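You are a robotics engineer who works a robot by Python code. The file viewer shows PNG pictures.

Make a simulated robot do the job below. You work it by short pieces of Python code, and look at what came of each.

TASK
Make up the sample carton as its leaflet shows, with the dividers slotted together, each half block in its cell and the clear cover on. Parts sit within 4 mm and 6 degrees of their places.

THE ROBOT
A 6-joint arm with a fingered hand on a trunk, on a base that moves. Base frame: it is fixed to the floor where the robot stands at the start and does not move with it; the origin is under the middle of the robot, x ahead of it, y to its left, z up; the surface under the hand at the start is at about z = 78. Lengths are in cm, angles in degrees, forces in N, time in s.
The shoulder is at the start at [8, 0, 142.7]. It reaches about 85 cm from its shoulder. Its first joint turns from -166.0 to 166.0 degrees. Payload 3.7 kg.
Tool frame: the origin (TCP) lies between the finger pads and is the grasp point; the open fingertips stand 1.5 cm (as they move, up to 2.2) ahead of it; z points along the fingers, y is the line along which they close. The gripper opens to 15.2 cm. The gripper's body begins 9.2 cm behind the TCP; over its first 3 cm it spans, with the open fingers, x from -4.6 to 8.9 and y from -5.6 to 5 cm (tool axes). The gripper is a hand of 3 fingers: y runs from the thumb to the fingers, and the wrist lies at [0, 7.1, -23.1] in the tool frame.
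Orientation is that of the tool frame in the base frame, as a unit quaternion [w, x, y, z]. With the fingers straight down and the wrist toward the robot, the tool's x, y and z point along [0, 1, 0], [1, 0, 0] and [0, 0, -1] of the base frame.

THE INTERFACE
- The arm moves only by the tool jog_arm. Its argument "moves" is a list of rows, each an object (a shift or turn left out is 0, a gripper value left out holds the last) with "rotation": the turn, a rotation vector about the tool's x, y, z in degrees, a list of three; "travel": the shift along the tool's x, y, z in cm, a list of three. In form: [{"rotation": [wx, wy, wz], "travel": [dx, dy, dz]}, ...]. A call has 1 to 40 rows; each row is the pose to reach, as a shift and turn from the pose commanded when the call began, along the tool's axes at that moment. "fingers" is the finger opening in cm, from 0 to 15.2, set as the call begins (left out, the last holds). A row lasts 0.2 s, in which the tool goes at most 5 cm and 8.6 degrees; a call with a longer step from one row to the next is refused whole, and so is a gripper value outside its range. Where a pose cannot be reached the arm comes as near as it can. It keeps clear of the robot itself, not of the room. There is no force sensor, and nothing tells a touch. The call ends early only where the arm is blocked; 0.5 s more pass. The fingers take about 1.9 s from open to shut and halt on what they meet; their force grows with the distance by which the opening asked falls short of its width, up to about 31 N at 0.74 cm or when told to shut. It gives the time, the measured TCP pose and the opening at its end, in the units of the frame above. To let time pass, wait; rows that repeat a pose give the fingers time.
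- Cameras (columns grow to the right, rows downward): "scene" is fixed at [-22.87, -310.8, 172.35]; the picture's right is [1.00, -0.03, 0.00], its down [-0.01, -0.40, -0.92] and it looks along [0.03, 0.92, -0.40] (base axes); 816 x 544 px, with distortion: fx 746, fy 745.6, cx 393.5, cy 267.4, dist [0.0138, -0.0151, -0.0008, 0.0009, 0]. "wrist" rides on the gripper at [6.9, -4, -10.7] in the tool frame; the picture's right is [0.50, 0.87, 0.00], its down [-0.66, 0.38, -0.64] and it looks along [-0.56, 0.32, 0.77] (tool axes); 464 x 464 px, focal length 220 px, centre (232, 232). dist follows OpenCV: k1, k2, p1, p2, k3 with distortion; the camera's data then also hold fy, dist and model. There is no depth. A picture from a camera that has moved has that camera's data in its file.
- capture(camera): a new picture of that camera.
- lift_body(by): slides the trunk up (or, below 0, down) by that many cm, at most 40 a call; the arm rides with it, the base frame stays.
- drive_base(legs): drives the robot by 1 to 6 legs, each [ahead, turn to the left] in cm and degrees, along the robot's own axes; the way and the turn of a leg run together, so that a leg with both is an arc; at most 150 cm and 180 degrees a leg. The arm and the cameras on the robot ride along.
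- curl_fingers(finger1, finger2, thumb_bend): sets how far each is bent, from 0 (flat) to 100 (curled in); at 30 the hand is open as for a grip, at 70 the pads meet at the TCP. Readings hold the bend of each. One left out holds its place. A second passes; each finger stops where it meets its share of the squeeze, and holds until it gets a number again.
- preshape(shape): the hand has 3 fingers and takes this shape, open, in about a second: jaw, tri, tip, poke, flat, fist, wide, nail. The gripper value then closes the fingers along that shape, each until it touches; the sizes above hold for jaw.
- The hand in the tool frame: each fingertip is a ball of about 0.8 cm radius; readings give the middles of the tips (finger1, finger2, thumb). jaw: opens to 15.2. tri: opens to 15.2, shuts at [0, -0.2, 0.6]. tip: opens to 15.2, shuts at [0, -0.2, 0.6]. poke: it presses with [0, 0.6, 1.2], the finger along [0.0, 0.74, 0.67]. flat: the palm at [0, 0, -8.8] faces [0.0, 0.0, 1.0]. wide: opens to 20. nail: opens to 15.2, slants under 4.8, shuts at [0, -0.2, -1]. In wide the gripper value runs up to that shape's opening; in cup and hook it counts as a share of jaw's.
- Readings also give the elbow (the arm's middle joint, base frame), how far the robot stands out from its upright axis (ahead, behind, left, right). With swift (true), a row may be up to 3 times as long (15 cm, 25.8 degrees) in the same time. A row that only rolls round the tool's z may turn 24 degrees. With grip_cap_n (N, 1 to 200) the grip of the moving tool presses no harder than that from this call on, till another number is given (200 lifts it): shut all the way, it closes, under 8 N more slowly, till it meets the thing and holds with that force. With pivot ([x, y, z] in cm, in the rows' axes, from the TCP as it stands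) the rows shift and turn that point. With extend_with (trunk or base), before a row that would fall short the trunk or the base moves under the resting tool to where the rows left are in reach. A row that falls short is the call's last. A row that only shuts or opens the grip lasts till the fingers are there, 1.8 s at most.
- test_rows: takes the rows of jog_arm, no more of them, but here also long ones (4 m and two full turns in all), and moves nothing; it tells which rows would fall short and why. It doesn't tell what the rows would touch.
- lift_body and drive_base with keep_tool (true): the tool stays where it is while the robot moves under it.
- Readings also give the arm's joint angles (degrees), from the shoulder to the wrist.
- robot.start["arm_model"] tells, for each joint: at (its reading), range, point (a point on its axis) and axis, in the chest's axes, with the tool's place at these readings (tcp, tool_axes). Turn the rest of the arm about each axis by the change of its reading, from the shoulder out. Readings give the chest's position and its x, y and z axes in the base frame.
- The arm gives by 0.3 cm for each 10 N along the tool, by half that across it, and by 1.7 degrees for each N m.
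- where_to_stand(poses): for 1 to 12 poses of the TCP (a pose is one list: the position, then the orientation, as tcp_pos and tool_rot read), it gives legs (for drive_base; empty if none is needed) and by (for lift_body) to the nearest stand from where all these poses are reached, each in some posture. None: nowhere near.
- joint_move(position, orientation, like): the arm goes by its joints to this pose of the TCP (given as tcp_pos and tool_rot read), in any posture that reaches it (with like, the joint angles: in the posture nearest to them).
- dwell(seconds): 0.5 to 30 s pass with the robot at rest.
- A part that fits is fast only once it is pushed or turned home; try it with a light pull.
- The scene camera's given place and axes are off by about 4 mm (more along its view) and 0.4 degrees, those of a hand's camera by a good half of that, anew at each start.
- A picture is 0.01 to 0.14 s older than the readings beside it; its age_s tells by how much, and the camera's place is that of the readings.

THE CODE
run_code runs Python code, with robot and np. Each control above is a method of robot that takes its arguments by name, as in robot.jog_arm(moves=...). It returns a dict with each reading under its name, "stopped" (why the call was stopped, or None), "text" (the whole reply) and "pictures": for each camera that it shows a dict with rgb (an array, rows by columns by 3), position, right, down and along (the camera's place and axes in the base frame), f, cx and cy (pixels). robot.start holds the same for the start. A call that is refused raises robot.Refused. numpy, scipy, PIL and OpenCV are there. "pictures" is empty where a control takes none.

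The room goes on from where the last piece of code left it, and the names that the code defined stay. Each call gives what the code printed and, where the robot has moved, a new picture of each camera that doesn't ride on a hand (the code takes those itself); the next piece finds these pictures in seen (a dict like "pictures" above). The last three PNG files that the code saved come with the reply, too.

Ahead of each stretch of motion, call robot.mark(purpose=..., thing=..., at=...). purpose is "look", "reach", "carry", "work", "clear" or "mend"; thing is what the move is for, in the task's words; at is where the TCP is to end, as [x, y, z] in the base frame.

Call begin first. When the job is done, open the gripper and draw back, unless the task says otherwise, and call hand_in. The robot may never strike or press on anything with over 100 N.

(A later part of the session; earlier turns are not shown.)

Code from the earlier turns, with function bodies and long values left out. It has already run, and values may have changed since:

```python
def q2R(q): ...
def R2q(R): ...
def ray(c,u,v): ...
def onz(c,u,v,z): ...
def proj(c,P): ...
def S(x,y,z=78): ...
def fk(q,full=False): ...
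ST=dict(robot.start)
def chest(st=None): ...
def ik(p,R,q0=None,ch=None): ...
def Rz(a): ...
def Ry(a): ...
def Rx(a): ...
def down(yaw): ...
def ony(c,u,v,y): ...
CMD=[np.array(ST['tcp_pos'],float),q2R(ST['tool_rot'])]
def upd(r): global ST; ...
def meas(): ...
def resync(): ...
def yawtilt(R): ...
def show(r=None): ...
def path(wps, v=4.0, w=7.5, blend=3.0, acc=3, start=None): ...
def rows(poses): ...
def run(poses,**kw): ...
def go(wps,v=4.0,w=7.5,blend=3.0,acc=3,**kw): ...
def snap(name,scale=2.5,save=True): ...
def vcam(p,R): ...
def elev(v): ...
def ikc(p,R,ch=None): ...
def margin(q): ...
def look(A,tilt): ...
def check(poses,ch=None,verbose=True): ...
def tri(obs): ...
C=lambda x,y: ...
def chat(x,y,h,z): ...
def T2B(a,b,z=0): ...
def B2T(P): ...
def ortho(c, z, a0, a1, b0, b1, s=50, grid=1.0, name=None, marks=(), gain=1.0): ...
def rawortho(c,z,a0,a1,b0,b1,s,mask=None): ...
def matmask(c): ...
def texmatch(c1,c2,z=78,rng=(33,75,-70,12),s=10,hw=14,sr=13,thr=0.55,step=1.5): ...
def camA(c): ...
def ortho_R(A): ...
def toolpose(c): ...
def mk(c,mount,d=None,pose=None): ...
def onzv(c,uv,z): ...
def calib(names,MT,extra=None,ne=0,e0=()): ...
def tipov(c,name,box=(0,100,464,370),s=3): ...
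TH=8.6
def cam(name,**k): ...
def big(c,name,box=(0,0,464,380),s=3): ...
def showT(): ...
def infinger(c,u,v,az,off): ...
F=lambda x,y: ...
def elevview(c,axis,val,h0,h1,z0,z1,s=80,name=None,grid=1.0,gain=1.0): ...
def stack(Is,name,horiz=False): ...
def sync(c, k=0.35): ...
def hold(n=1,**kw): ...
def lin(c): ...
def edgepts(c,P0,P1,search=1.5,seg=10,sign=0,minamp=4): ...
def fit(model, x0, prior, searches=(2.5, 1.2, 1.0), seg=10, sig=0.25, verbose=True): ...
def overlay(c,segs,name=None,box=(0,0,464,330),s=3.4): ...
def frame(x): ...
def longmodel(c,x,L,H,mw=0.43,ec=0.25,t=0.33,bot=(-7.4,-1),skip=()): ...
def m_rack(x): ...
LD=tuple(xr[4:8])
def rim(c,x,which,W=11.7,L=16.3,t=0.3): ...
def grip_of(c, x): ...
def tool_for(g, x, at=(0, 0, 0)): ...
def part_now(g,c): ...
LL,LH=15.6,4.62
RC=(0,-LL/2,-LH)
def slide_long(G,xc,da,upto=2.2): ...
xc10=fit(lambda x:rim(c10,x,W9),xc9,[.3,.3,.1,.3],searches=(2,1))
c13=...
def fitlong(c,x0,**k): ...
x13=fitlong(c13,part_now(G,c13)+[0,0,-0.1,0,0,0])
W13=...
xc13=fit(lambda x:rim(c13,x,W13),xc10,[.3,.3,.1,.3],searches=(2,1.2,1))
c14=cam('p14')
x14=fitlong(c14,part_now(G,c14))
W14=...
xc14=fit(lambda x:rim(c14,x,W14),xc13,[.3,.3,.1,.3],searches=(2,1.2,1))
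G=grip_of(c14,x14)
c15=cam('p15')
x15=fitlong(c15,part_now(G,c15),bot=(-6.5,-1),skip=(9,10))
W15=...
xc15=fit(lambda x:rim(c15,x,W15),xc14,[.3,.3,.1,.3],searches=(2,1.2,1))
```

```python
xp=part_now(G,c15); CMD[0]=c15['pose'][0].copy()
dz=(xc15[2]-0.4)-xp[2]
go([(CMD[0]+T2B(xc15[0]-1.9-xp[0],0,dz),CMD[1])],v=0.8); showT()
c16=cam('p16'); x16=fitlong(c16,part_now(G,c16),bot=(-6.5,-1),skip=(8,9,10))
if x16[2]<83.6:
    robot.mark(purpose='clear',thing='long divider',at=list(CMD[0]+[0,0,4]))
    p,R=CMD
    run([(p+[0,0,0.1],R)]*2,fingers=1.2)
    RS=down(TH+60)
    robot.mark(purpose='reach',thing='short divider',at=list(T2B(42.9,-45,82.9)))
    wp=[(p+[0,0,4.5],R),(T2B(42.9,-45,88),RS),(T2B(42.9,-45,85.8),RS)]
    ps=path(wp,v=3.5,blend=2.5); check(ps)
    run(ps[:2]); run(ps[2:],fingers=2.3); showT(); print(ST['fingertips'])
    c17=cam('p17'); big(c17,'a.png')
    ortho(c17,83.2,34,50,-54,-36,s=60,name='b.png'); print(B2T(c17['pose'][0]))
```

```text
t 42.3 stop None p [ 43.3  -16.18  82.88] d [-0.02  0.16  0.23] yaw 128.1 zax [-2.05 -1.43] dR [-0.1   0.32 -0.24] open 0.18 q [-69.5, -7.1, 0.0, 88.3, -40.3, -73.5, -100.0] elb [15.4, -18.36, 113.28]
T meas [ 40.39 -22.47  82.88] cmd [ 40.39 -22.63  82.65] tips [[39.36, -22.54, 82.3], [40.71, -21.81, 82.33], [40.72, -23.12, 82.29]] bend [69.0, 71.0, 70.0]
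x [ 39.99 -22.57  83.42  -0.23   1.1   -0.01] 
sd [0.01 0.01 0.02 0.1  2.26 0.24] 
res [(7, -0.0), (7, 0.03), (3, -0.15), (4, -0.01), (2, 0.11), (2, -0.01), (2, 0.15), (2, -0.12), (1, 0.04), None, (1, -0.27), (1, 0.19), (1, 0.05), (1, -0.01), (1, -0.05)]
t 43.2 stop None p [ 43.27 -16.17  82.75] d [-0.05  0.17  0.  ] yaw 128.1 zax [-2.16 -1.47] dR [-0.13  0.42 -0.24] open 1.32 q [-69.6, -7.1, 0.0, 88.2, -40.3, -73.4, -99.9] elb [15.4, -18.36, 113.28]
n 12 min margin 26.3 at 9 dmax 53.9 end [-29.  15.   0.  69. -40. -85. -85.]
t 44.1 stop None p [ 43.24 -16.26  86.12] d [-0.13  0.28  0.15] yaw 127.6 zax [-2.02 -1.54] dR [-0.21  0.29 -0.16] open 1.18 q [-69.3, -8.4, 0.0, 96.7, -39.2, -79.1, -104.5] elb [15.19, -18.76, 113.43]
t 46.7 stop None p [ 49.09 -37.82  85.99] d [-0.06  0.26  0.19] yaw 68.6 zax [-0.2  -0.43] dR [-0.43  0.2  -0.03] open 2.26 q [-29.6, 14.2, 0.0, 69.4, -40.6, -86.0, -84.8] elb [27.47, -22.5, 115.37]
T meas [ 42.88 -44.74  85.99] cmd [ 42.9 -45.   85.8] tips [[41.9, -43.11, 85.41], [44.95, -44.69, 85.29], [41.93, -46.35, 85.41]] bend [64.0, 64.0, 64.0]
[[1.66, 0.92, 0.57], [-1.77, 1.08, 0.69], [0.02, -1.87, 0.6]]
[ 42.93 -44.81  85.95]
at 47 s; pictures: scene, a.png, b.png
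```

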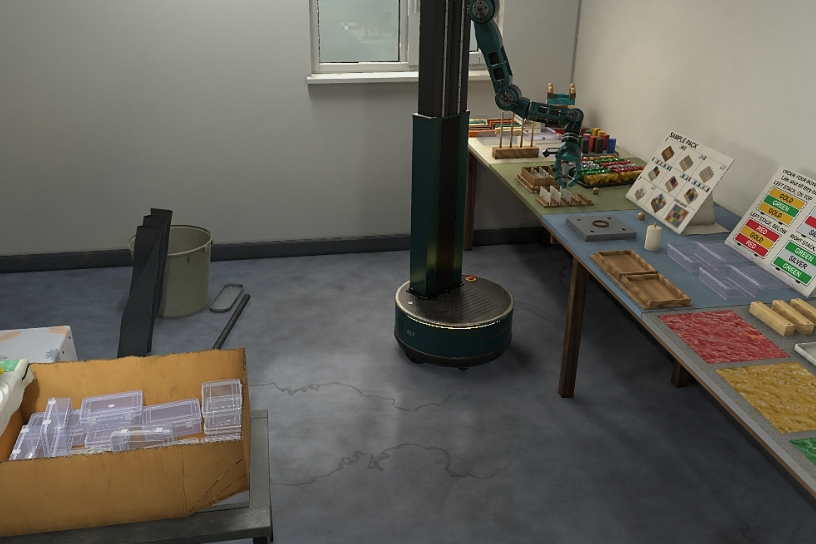

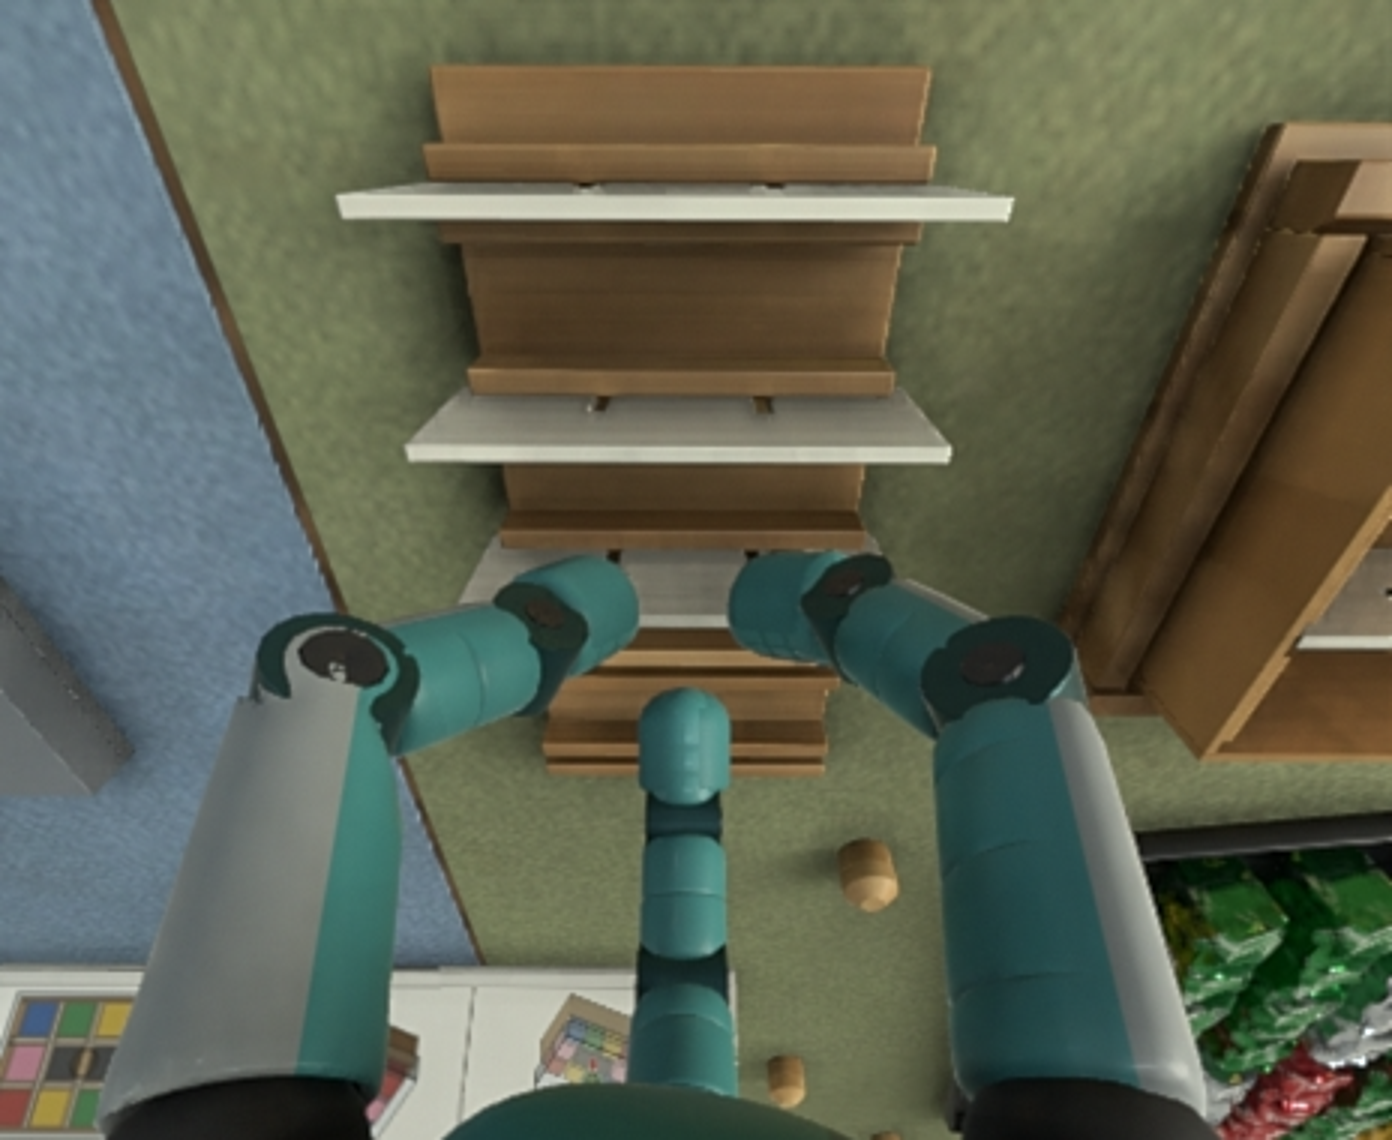

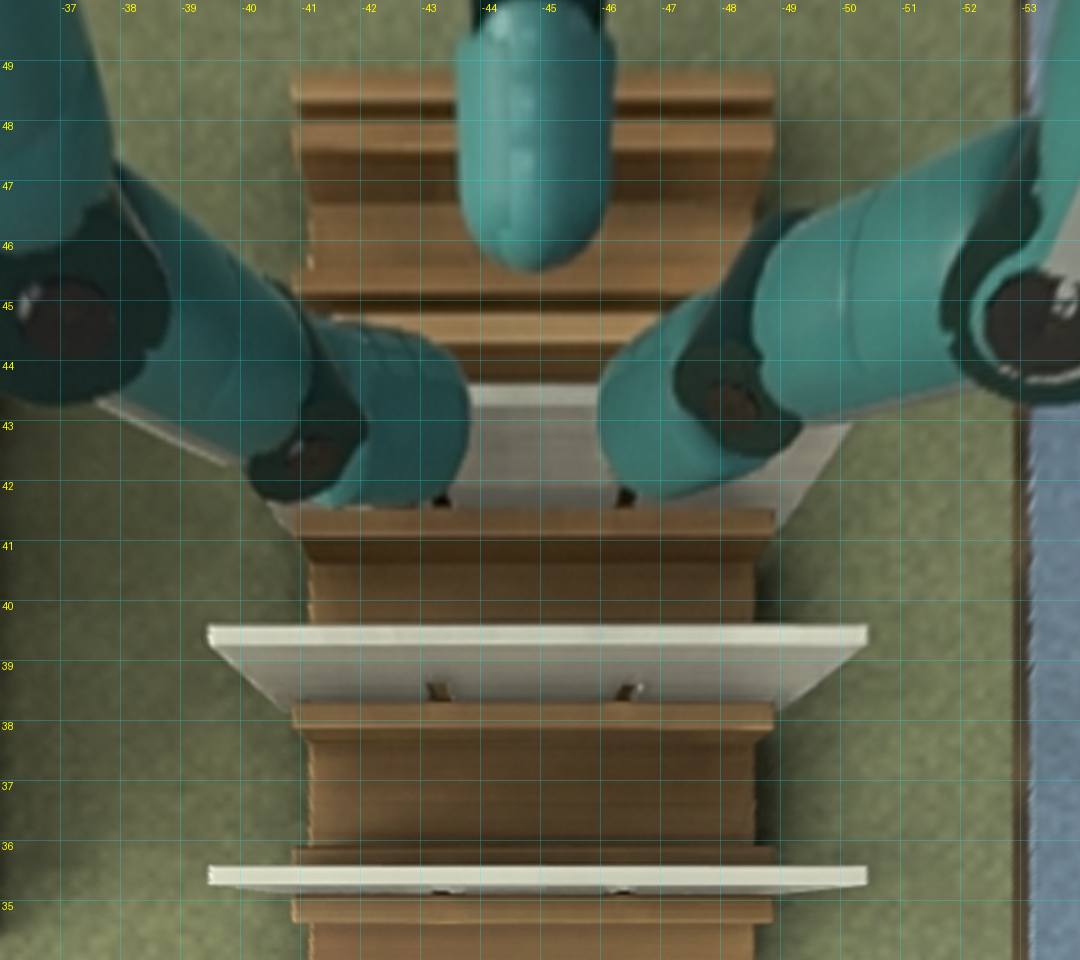

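```python
sync(c17,0.7)
go([(T2B(43.0,-44.95,82.95),RS)],v=1.2)
hold(1,fingers=0,grip_cap_n=12); showT(); print(ST['fingertips'])
c18=cam('p18')
RP=down(TH+150)
if ST['opening']<0.5:
    robot.mark(purpose='carry',thing='short divider',at=list(T2B(41.9,-19.1,84.5)))
    wp=[(T2B(43.0,-44.95,87),RS),(T2B(42.8,-41,90.2),Rz(12)@RS),(T2B(41.9,-19.1,89.6),RP)]
    ps=path(wp,v=3,blend=2); m,d=check(ps)
    if m>3:
        run(ps); showT(); print(ST['fingertips'])
        c19=cam('p19'); big(c19,'a.png')
```

```text
t 48.0 stop None p [ 49.08 -38.09  82.9 ] d [-0.16 -0.08 -0.05] yaw 68.6 zax [-0.2   0.16] dR [ 0.16  0.2  -0.03] open 2.26 q [-29.2, 16.7, 0.0, 58.8, -40.8, -79.8, -79.9] elb [28.87, -23.03, 115.96]
t 49.3 stop None p [ 49.08 -38.08  82.92] d [-0.16 -0.07 -0.03] yaw 68.6 zax [-0.2   0.16] dR [ 0.16  0.2  -0.03] open 0.29 q [-29.3, 16.6, 0.0, 58.9, -40.8, -79.8, -80.0] elb [28.87, -23.03, 115.96]
T meas [ 42.83 -44.99  82.92] cmd [ 43.   -44.95  82.95] tips [[42.48, -44.34, 82.26], [44.02, -45.02, 82.24], [42.37, -45.74, 82.41]] bend [70.0, 68.0, 69.0]
[[0.63, 0.38, 0.66], [-1.04, 0.57, 0.68], [0.02, -0.88, 0.51]]
n 16 min margin 24.9 at 3 dmax 55.4 end [ -71.  -12.    0.  108.  -28.  -67. -133.]
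t 53.1 stop None p [ 44.13 -12.59  89.62] d [-0.16  0.03  0.02] yaw 158.7 zax [-0.09 -0.06] dR [-0.06  0.09  0.05] open 0.25 q [-71.2, -12.1, 0.0, 107.8, -28.3, -67.0, -132.6] elb [13.28, -19.49, 113.63]
T meas [ 41.75 -19.05  89.62] cmd [ 41.9 -19.1  89.6] tips [[41.16, -19.41, 89.02], [41.78, -18.05, 89.03], [42.32, -19.38, 89.14]] bend [71.0, 69.0, 69.0]
[[0.61, 0.33, 0.6], [-0.88, 0.47, 0.59], [0.0, -0.66, 0.48]]
at 53 s; pictures: scene, a.png
```

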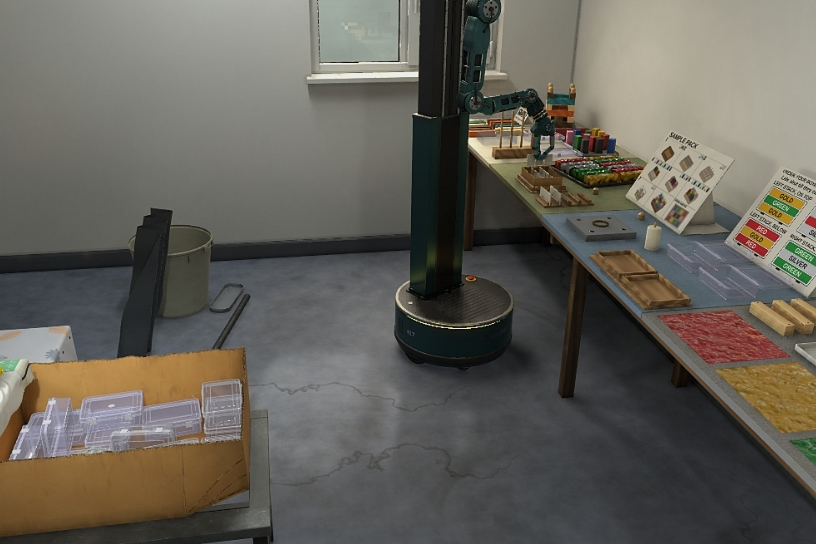

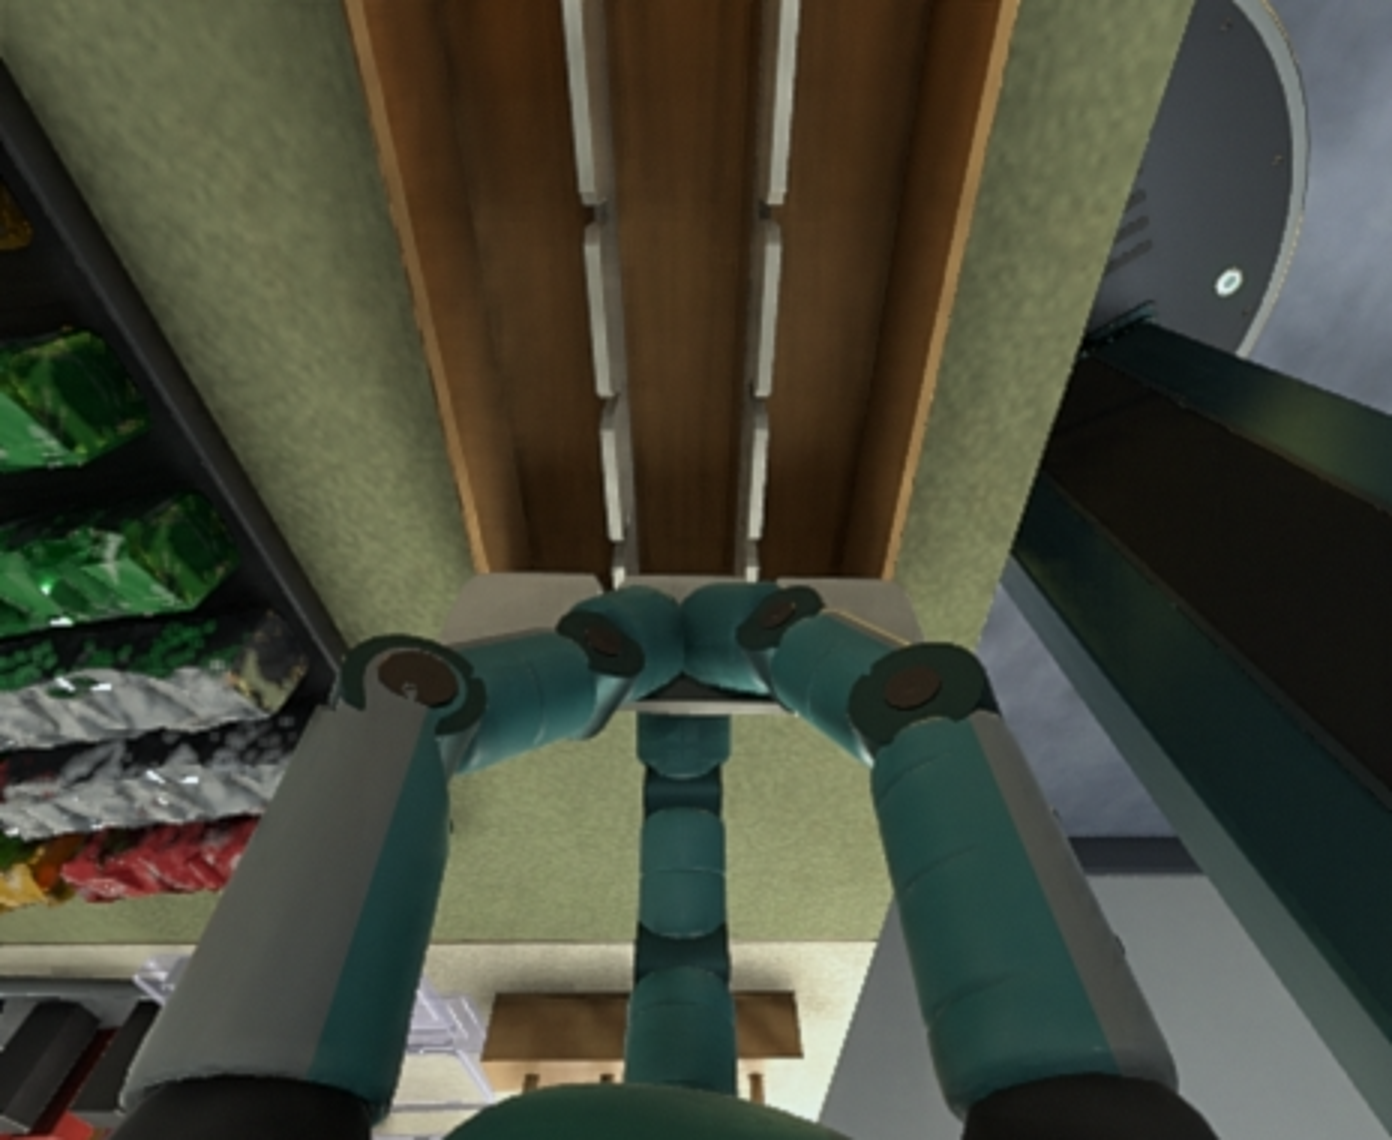

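```python
SL=11.0
def shortmodel(c,x,H=4.6,bot=True):
    F,R=frame(x); up=R[:,2]; A=R[:,0]; B=R[:,1]; h=.15; S=[]
    if bot:
        for b0,b1 in [(-5.1,-2.5),(-1.3,-0.1),(0.1,1.3),(2.5,5.1)]: S.append((c,F(-h,b0,-H),F(-h,b1,-H),up*.3))
    for sg in (-1,1): S.append((c,F(-h,sg*SL/2,-H+.7),F(-h,sg*SL/2,-2.4),None))
    S+=[(c,F(.165,-0.8,0),F(.165,1.8,0),-A*.2),(c,F(-.165,-0.6,0),F(-.165,1.6,0),A*.2)]
    return S
def slots(c,x,ks,dz=-0.24):
    F,R=frame([x[0],x[1],x[2]+dz,x[3],0,0]); B=R[:,1]; S=[]
    for a in (-1.9,1.9):
        for k in ks: S.append((c,F(a-.1,k-.42,0),F(a+.1,k-.42,0),-B*.2))
    return S
x19=fit(lambda x:shortmodel(c19,x),[41.75,-18.7,89.85,90,0,0],[.3,.15,.1,3,5,3],searches=(4,2,1))
W19=[('far','o',-7,3),('far','i',-7,3),('near','o',-7,3),('near','i',-7,3)]
xc19=fit(lambda x:rim(c19,x,W19)+slots(c19,x,(-3.8,0,3.8)),[41.85,-22.55,83.65,0],[.3,.3,.1,.3],searches=(2.5,1.2,1))
overlay(c19,rim(c19,xc19,W19)+slots(c19,xc19,(-3.8,0,3.8))+shortmodel(c19,x19),'a.png',box=(110,40,350,260),s=6); print(B2T(c19['pose'][0]))
overlay(c18,[],'b.png',box=(110,130,350,260),s=6)
```

```text
x [ 41.71 -18.58  89.96  88.33   3.64  -0.85] 
sd [0.15 0.12 0.13 1.07 0.55 1.65] 
res [(3, -0.04), (1, 0.1), (1, -0.1), (3, 0.04), None, (1, -0.0), (4, 0.1), (3, -0.1)]
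x [ 41.75 -22.44  83.63   0.04] 
sd [0.   0.01 0.01 0.05] 
res [(17, -0.12), (17, 0.13), (17, 0.1), (17, -0.08), (1, 0.11), None, (1, 0.01), (1, 0.02), None, (1, -0.69)]
[ 41.73 -19.11  89.57]
at 53 s; pictures: a.png, b.png
```

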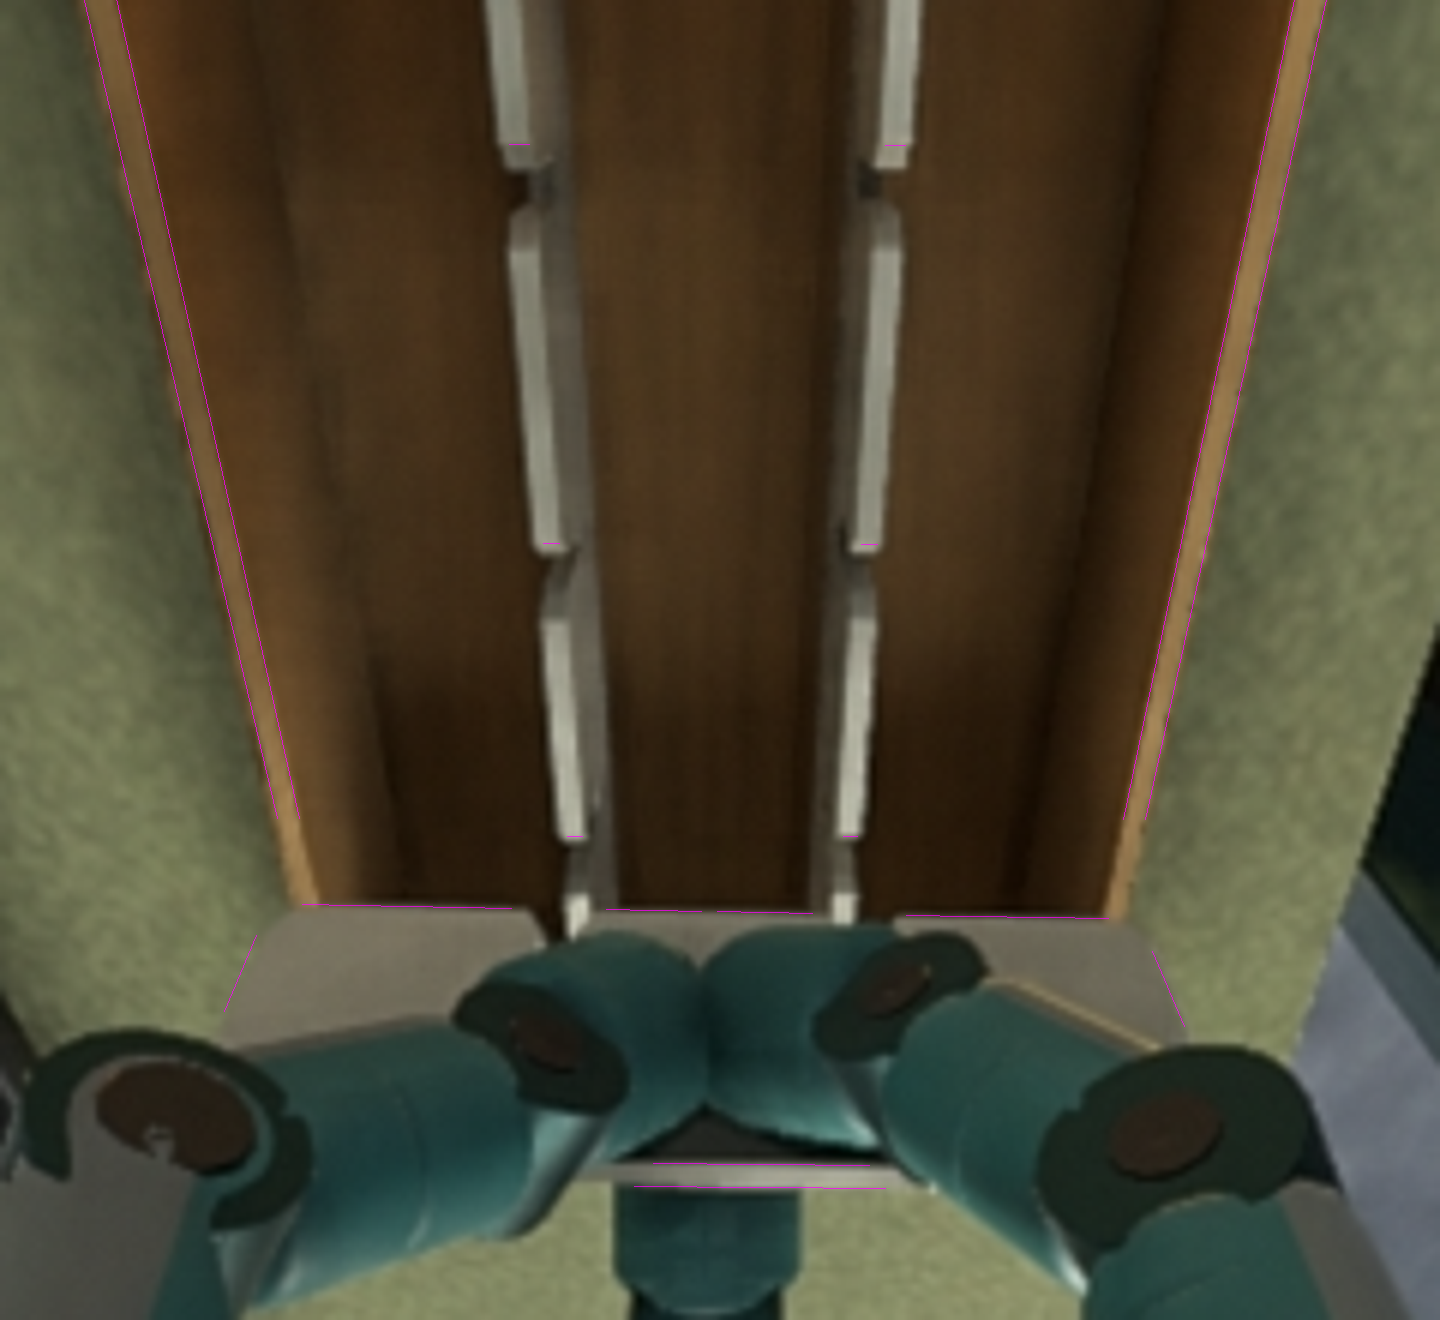

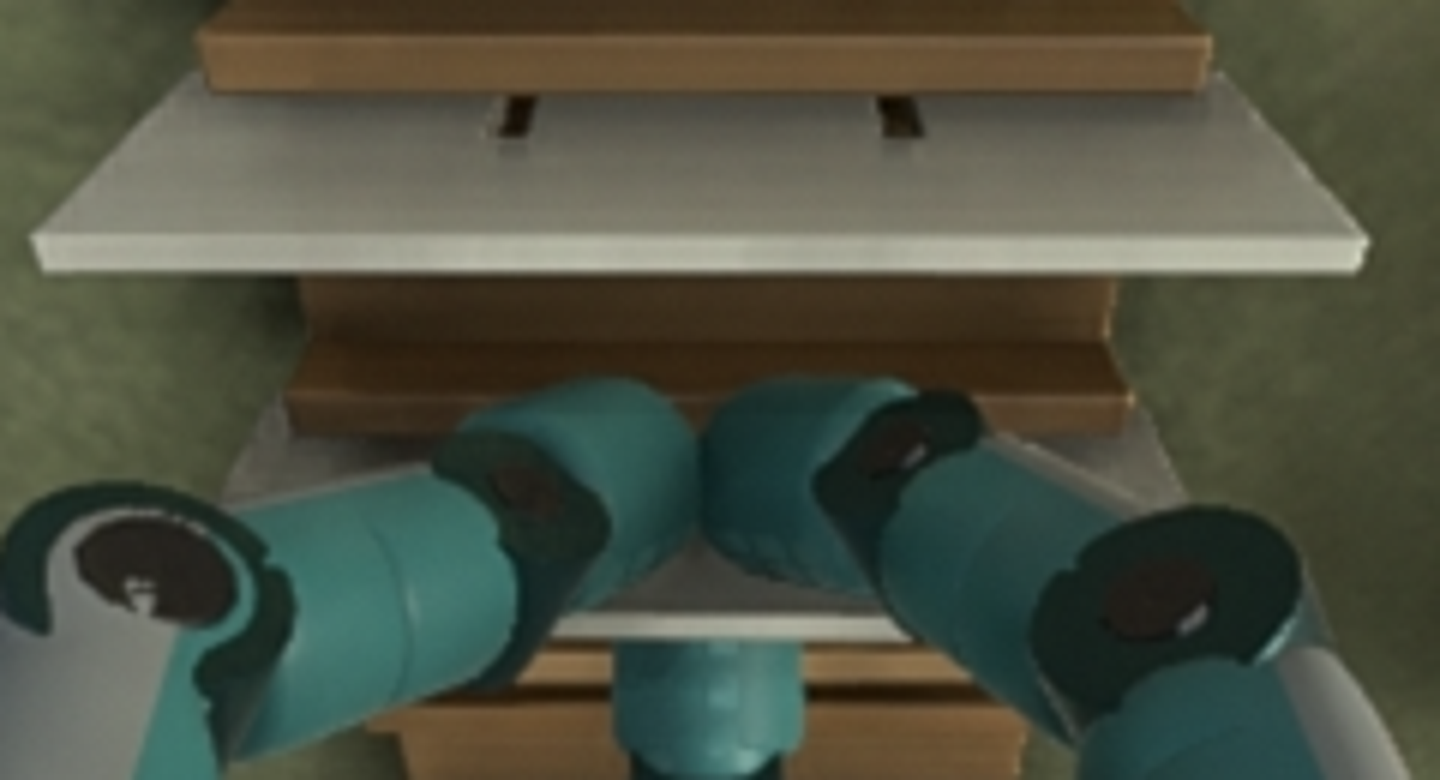

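```python
edgepts.__defaults__=(1.5,10,0,1.5)
def shortmodel(c,x,H=4.6,bot=True):
    F,R=frame(x); up=R[:,2]; A=R[:,0]; B=R[:,1]; h=.15; S=[]
    if bot:
        for b0,b1 in [(-5.1,-2.5),(-1.3,-0.1),(0.1,1.3),(2.5,5.1)]: S.append((c,F(-h,b0,-H),F(-h,b1,-H),None))
    for sg in (-1,1):
        for z0,z1 in ((-H+.6,-3.2),(-3.2,-2.3)): S.append((c,F(-h,sg*SL/2,z0),F(-h,sg*SL/2,z1),None))
    S+=[(c,F(.165,-1.0,0),F(.165,1.8,0),-A*.2),(c,F(-.165,-0.6,0),F(-.165,1.6,0),A*.2)]
    return S
def slots(c,x,ks,dz=-0.24):
    F,R=frame([x[0],x[1],x[2]+dz,x[3],0,0]); B=R[:,1]; S=[]
    for a in (-1.9,1.9):
        for k in ks:
            S.append((c,F(a-.1,k+.42,0),F(a+.1,k+.42,0),B*.2))
            if k>-3: S.append((c,F(a-.1,k-.42,0),F(a+.1,k-.42,0),-B*.2))
    return S
x19=fit(lambda x:shortmodel(c19,x),[41.73,-18.67,89.87,89,3,0],[.2,.1,.08,3,5,1.5],searches=(3,2,1.2))
xc19=fit(lambda x:rim(c19,x,W19)+slots(c19,x,(-3.8,0,3.8)),xc19,[.3,.3,.1,.3],searches=(1.5,1.2,1))
print('bottom',B2T(frame(x19)[0](0,0,-4.6)))
stack([elevview(c19,'b',B2T(frame(x19)[0](-.15,0,-4.6))[1],35,48.5,84,91,s=100)],'a.png')
ortho(c19,83.39,35,48.5,-29,-14,s=70,name='b.png')
```

```text
x [ 41.78 -18.54  89.91  88.96   3.78   0.18] 
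sd [0.08 0.04 0.04 0.64 0.24 0.98] 
res [(3, -0.05), (1, 0.1), (1, -0.1), (3, 0.02), (1, -0.88), (1, 0.3), (1, 0.09), (1, -0.04), (4, 0.14), (3, -0.14)]
x [ 41.75 -22.39  83.63   0.06] 
sd [0.   0.01 0.01 0.05] 
res [(17, -0.05), (17, 0.1), (17, 0.09), (17, -0.07), (1, 0.34), (1, 0.33), (1, -0.57), (1, 0.02), (1, 0.62), (1, -0.07), (1, 0.02), (1, -0.67), (1, -0.08), (1, -0.08)]
bottom [ 41.76 -18.84  85.32]
at 53 s; pictures: a.png, b.png
```

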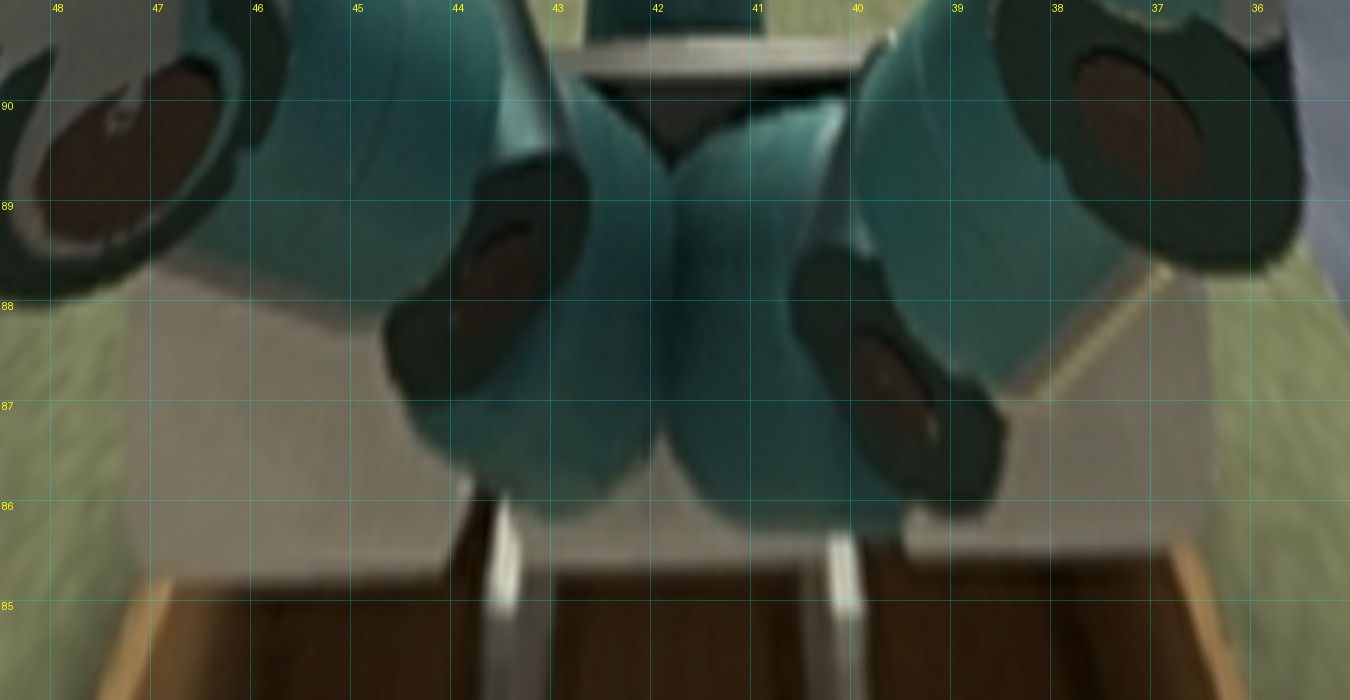

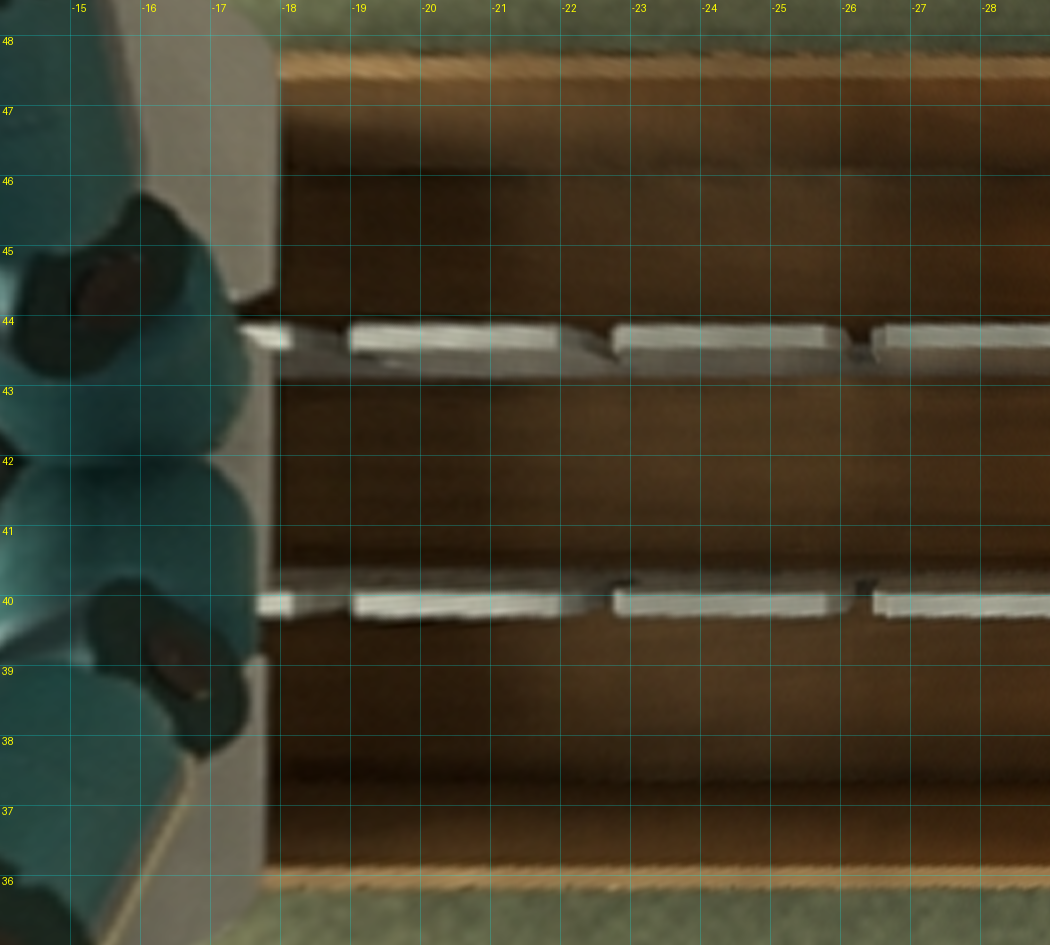

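```python
GS=grip_of(c19,x19); sync(c19,1); BC=(0,0,-4.6)
def short_pose(G,xc,k,dz): return tool_for(G,[xc[0],xc[1]+k,xc[2]+dz,90+xc[3],0,0],BC)
go([short_pose(GS,xc19,3.8,0.8),short_pose(GS,xc19,3.8,0.0)],v=0.7,w=2.5,blend=0.3); showT()
c20=cam('p20')
x20=fit(lambda x:shortmodel(c20,x),part_now(GS,c20),[.1,.05,.05,1,1,0.7],searches=(2,1.2))
xc20=fit(lambda x:rim(c20,x,[(s,i,-5,2) for s,i,_,_ in W19])+slots(c20,x,(-3.8,0)),xc19,[.3,.3,.1,.3],searches=(2.5,1.2,1))
print('pred',part_now(GS,c20),'bottom rel',B2T(frame(x20)[0](*BC))-xc20[:3])
overlay(c20,slots(c20,xc20,(-3.8,0,3.8))+shortmodel(c20,x20),'a.png',box=(110,40,350,260),s=6)
```

```text
t 54.4 stop None p [ 44.31 -12.63  87.84] d [ 0.2   0.06 -0.01] yaw 159.6 zax [-0.45  3.87] dR [ 0.12 -0.06 -0.16] open 0.25 q [-67.0, -12.8, 0.0, 105.0, -23.1, -60.7, -135.3] elb [12.95, -19.44, 113.65]
T meas [ 41.92 -19.11  87.84] cmd [ 41.71 -19.14  87.85] tips [[41.34, -19.45, 87.21], [41.94, -18.08, 87.32], [42.5, -19.4, 87.34]] bend [71.0, 69.0, 69.0]
x [ 41.88 -18.68  88.23  89.7   -0.02  -0.37] 
sd [0.05 0.02 0.02 0.38 0.19 0.53] 
res [(3, -0.06), (1, 0.11), (1, -0.09), (3, 0.05), (1, 0.14), (1, -0.15), (1, -0.0), (1, 0.0), (4, 0.13), (3, -0.14)]
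x [ 41.84 -22.51  83.63  -0.07] 
sd [0.   0.01 0.01 0.08] 
res [(13, -0.28), (13, 0.28), (13, 0.12), (13, -0.13), (1, -0.31), (1, 0.9), (1, 0.4), (1, -0.6), (1, 0.21), (1, 0.01)]
pred [ 41.9  -18.68  88.22  89.85  -0.08  -0.11] bottom rel [ 0.07  3.83 -0.01]
at 54 s; pictures: scene, a.png
```

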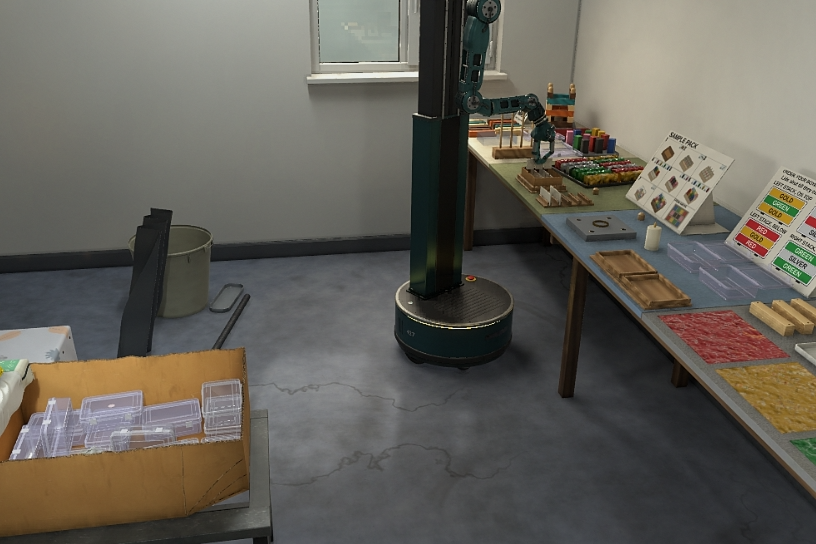

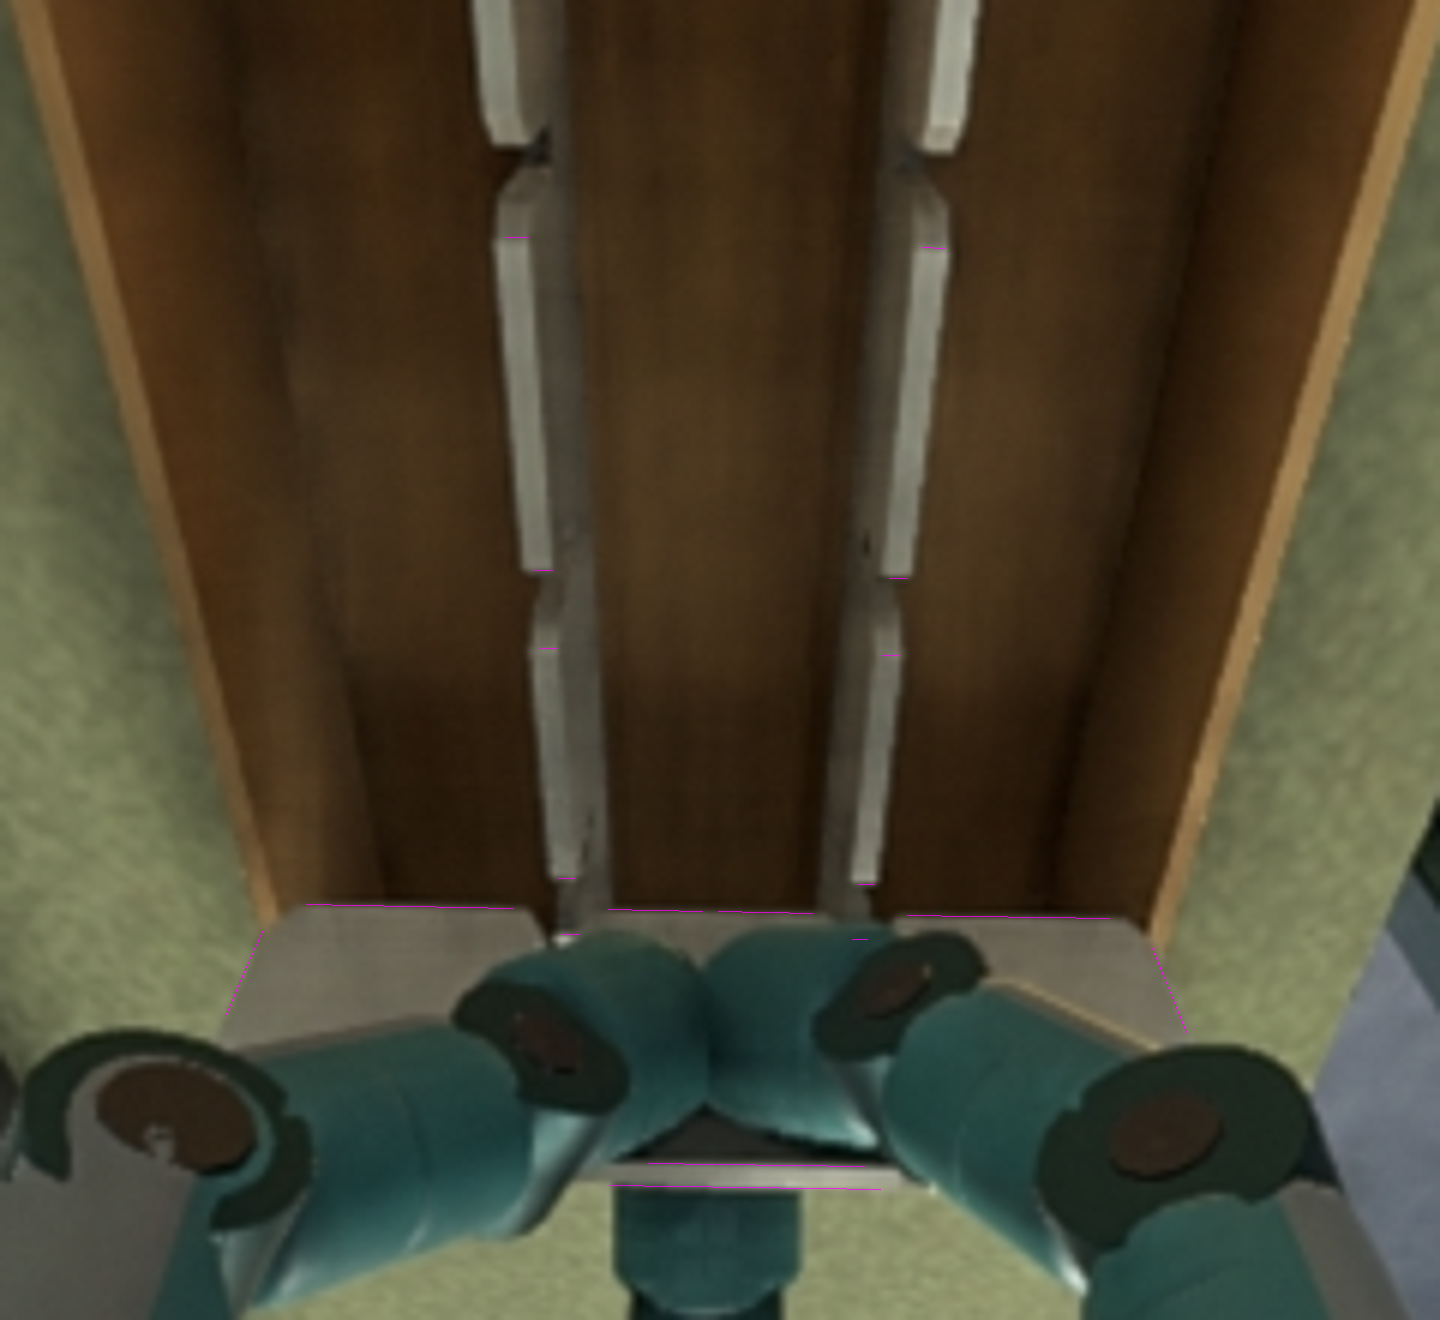

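```python
CMD[0]=c20['pose'][0].copy()
go([(CMD[0]+T2B(-0.05,-0.02,-3.05),CMD[1])],v=0.7); showT()
c21=cam('p21')
x21=fit(lambda x:shortmodel(c21,x,bot=False)[4:],part_now(GS,c21),[.1,.05,.05,1,1,0.7],searches=(2,1.2)); print('pred',part_now(GS,c21))
overlay(c21,shortmodel(c21,part_now(GS,c21)),'a.png',box=(90,40,370,260),s=5)
```

```text
t 56.1 stop None p [ 44.22 -12.78  84.74] d [-0.    0.   -0.05] yaw 159.6 zax [-0.45  3.87] dR [ 0.12 -0.06 -0.16] open 0.25 q [-66.9, -12.1, 0.0, 97.7, -24.8, -54.7, -132.3] elb [13.2, -19.5, 113.36]
T meas [ 41.81 -19.25  84.74] cmd [ 41.81 -19.25  84.79] tips [[41.23, -19.58, 84.11], [41.83, -18.21, 84.22], [42.39, -19.54, 84.24]] bend [71.0, 69.0, 69.0]
x [ 41.83 -18.76  85.16  90.08  -0.49  -0.15] 
sd [0.1  0.04 0.04 0.72 1.08 0.62] 
res [(4, 0.11), (3, -0.15)]
pred [ 41.83 -18.77  85.16  89.89  -0.06  -0.07]
at 56 s; pictures: scene, a.png
```

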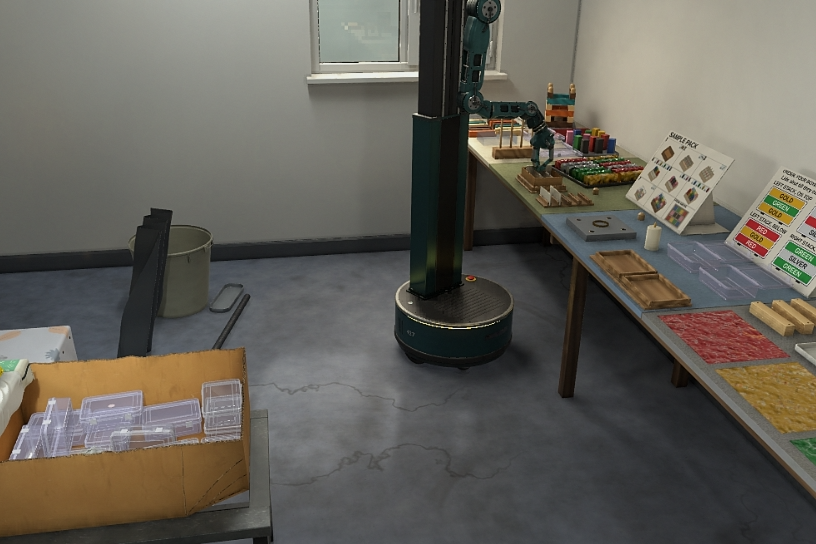

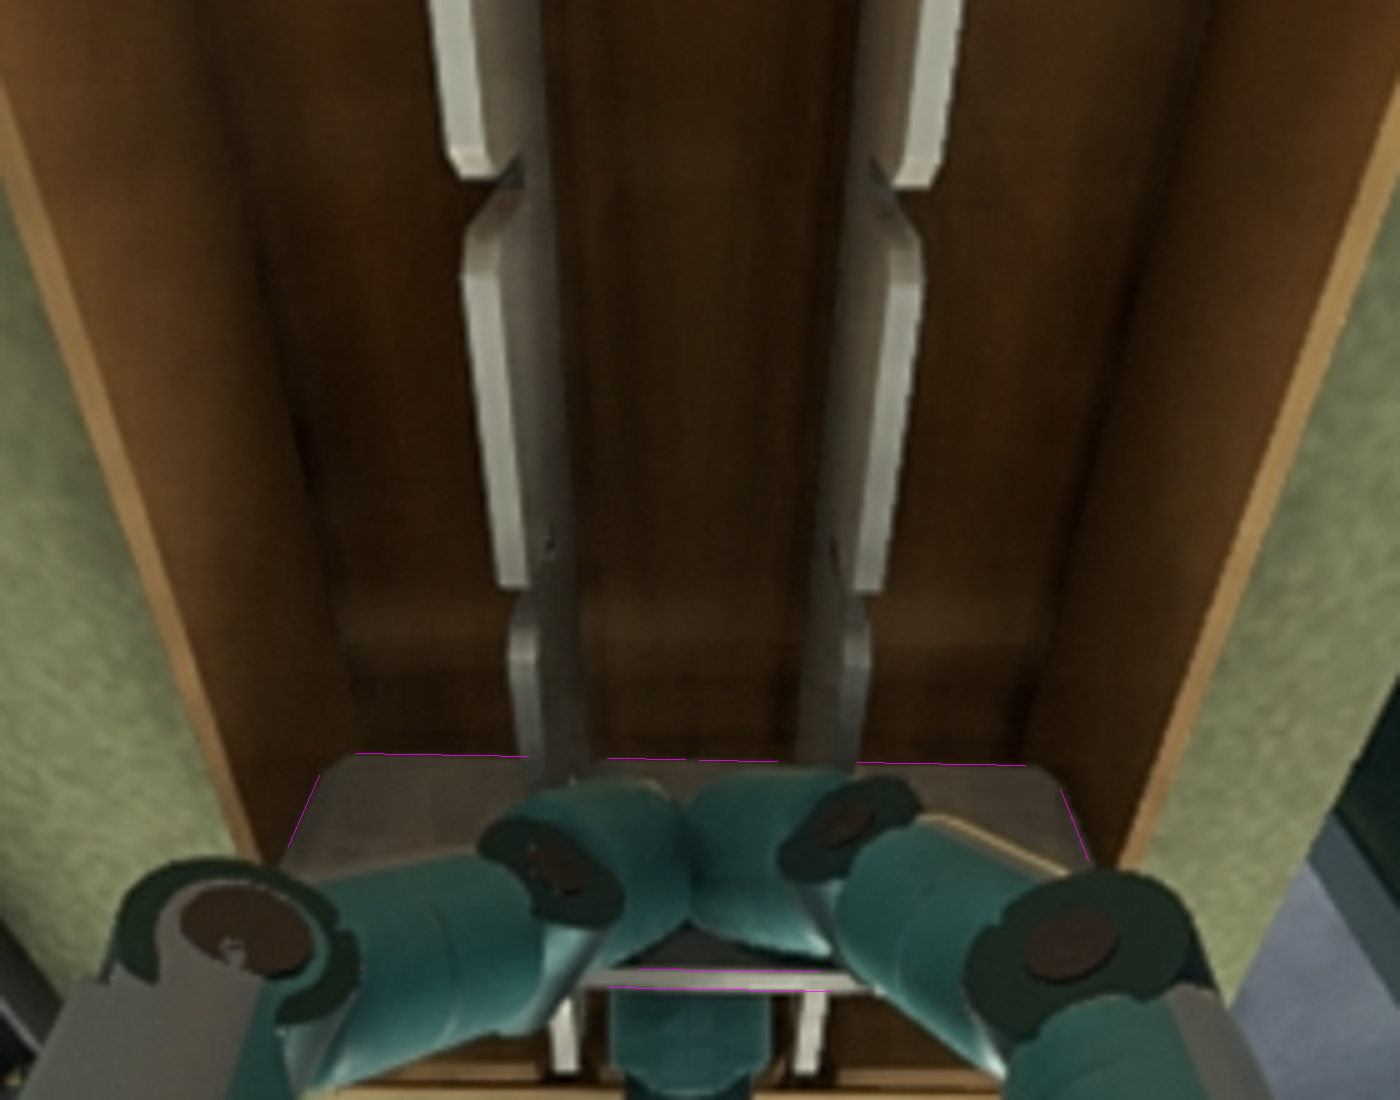

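```python
robot.mark(purpose='clear',thing='short divider',at=list(CMD[0]+[0,0,1.5]))
p,R=CMD
run([(p+[0,0,0.1],R),(p+[0,0,0.35],R),(p+[0,0,0.8],R),(p+[0,0,1.5],R)],fingers=2.3); showT()
c22=cam('p22'); big(c22,'a.png',box=(90,40,370,290),s=5)
ortho(c22,83.4,35,48.5,-29,-14,s=70,name='b.png')
```

```text
t 57.5 stop None p [ 44.09 -12.7   86.28] d [-0.13  0.08 -0.01] yaw 159.6 zax [-0.29  3.84] dR [ 0.1  -0.22 -0.17] open 2.4 q [-67.0, -12.6, 0.0, 101.4, -24.0, -57.6, -133.7] elb [12.62, -19.5, 113.43]
T meas [ 41.7  -19.15  86.28] cmd [ 41.81 -19.25  86.29] tips [[39.95, -20.14, 85.61], [41.76, -17.12, 85.8], [43.43, -20.06, 85.62]] bend [64.0, 64.0, 64.0]
at 57 s; pictures: scene, a.png, b.png
```

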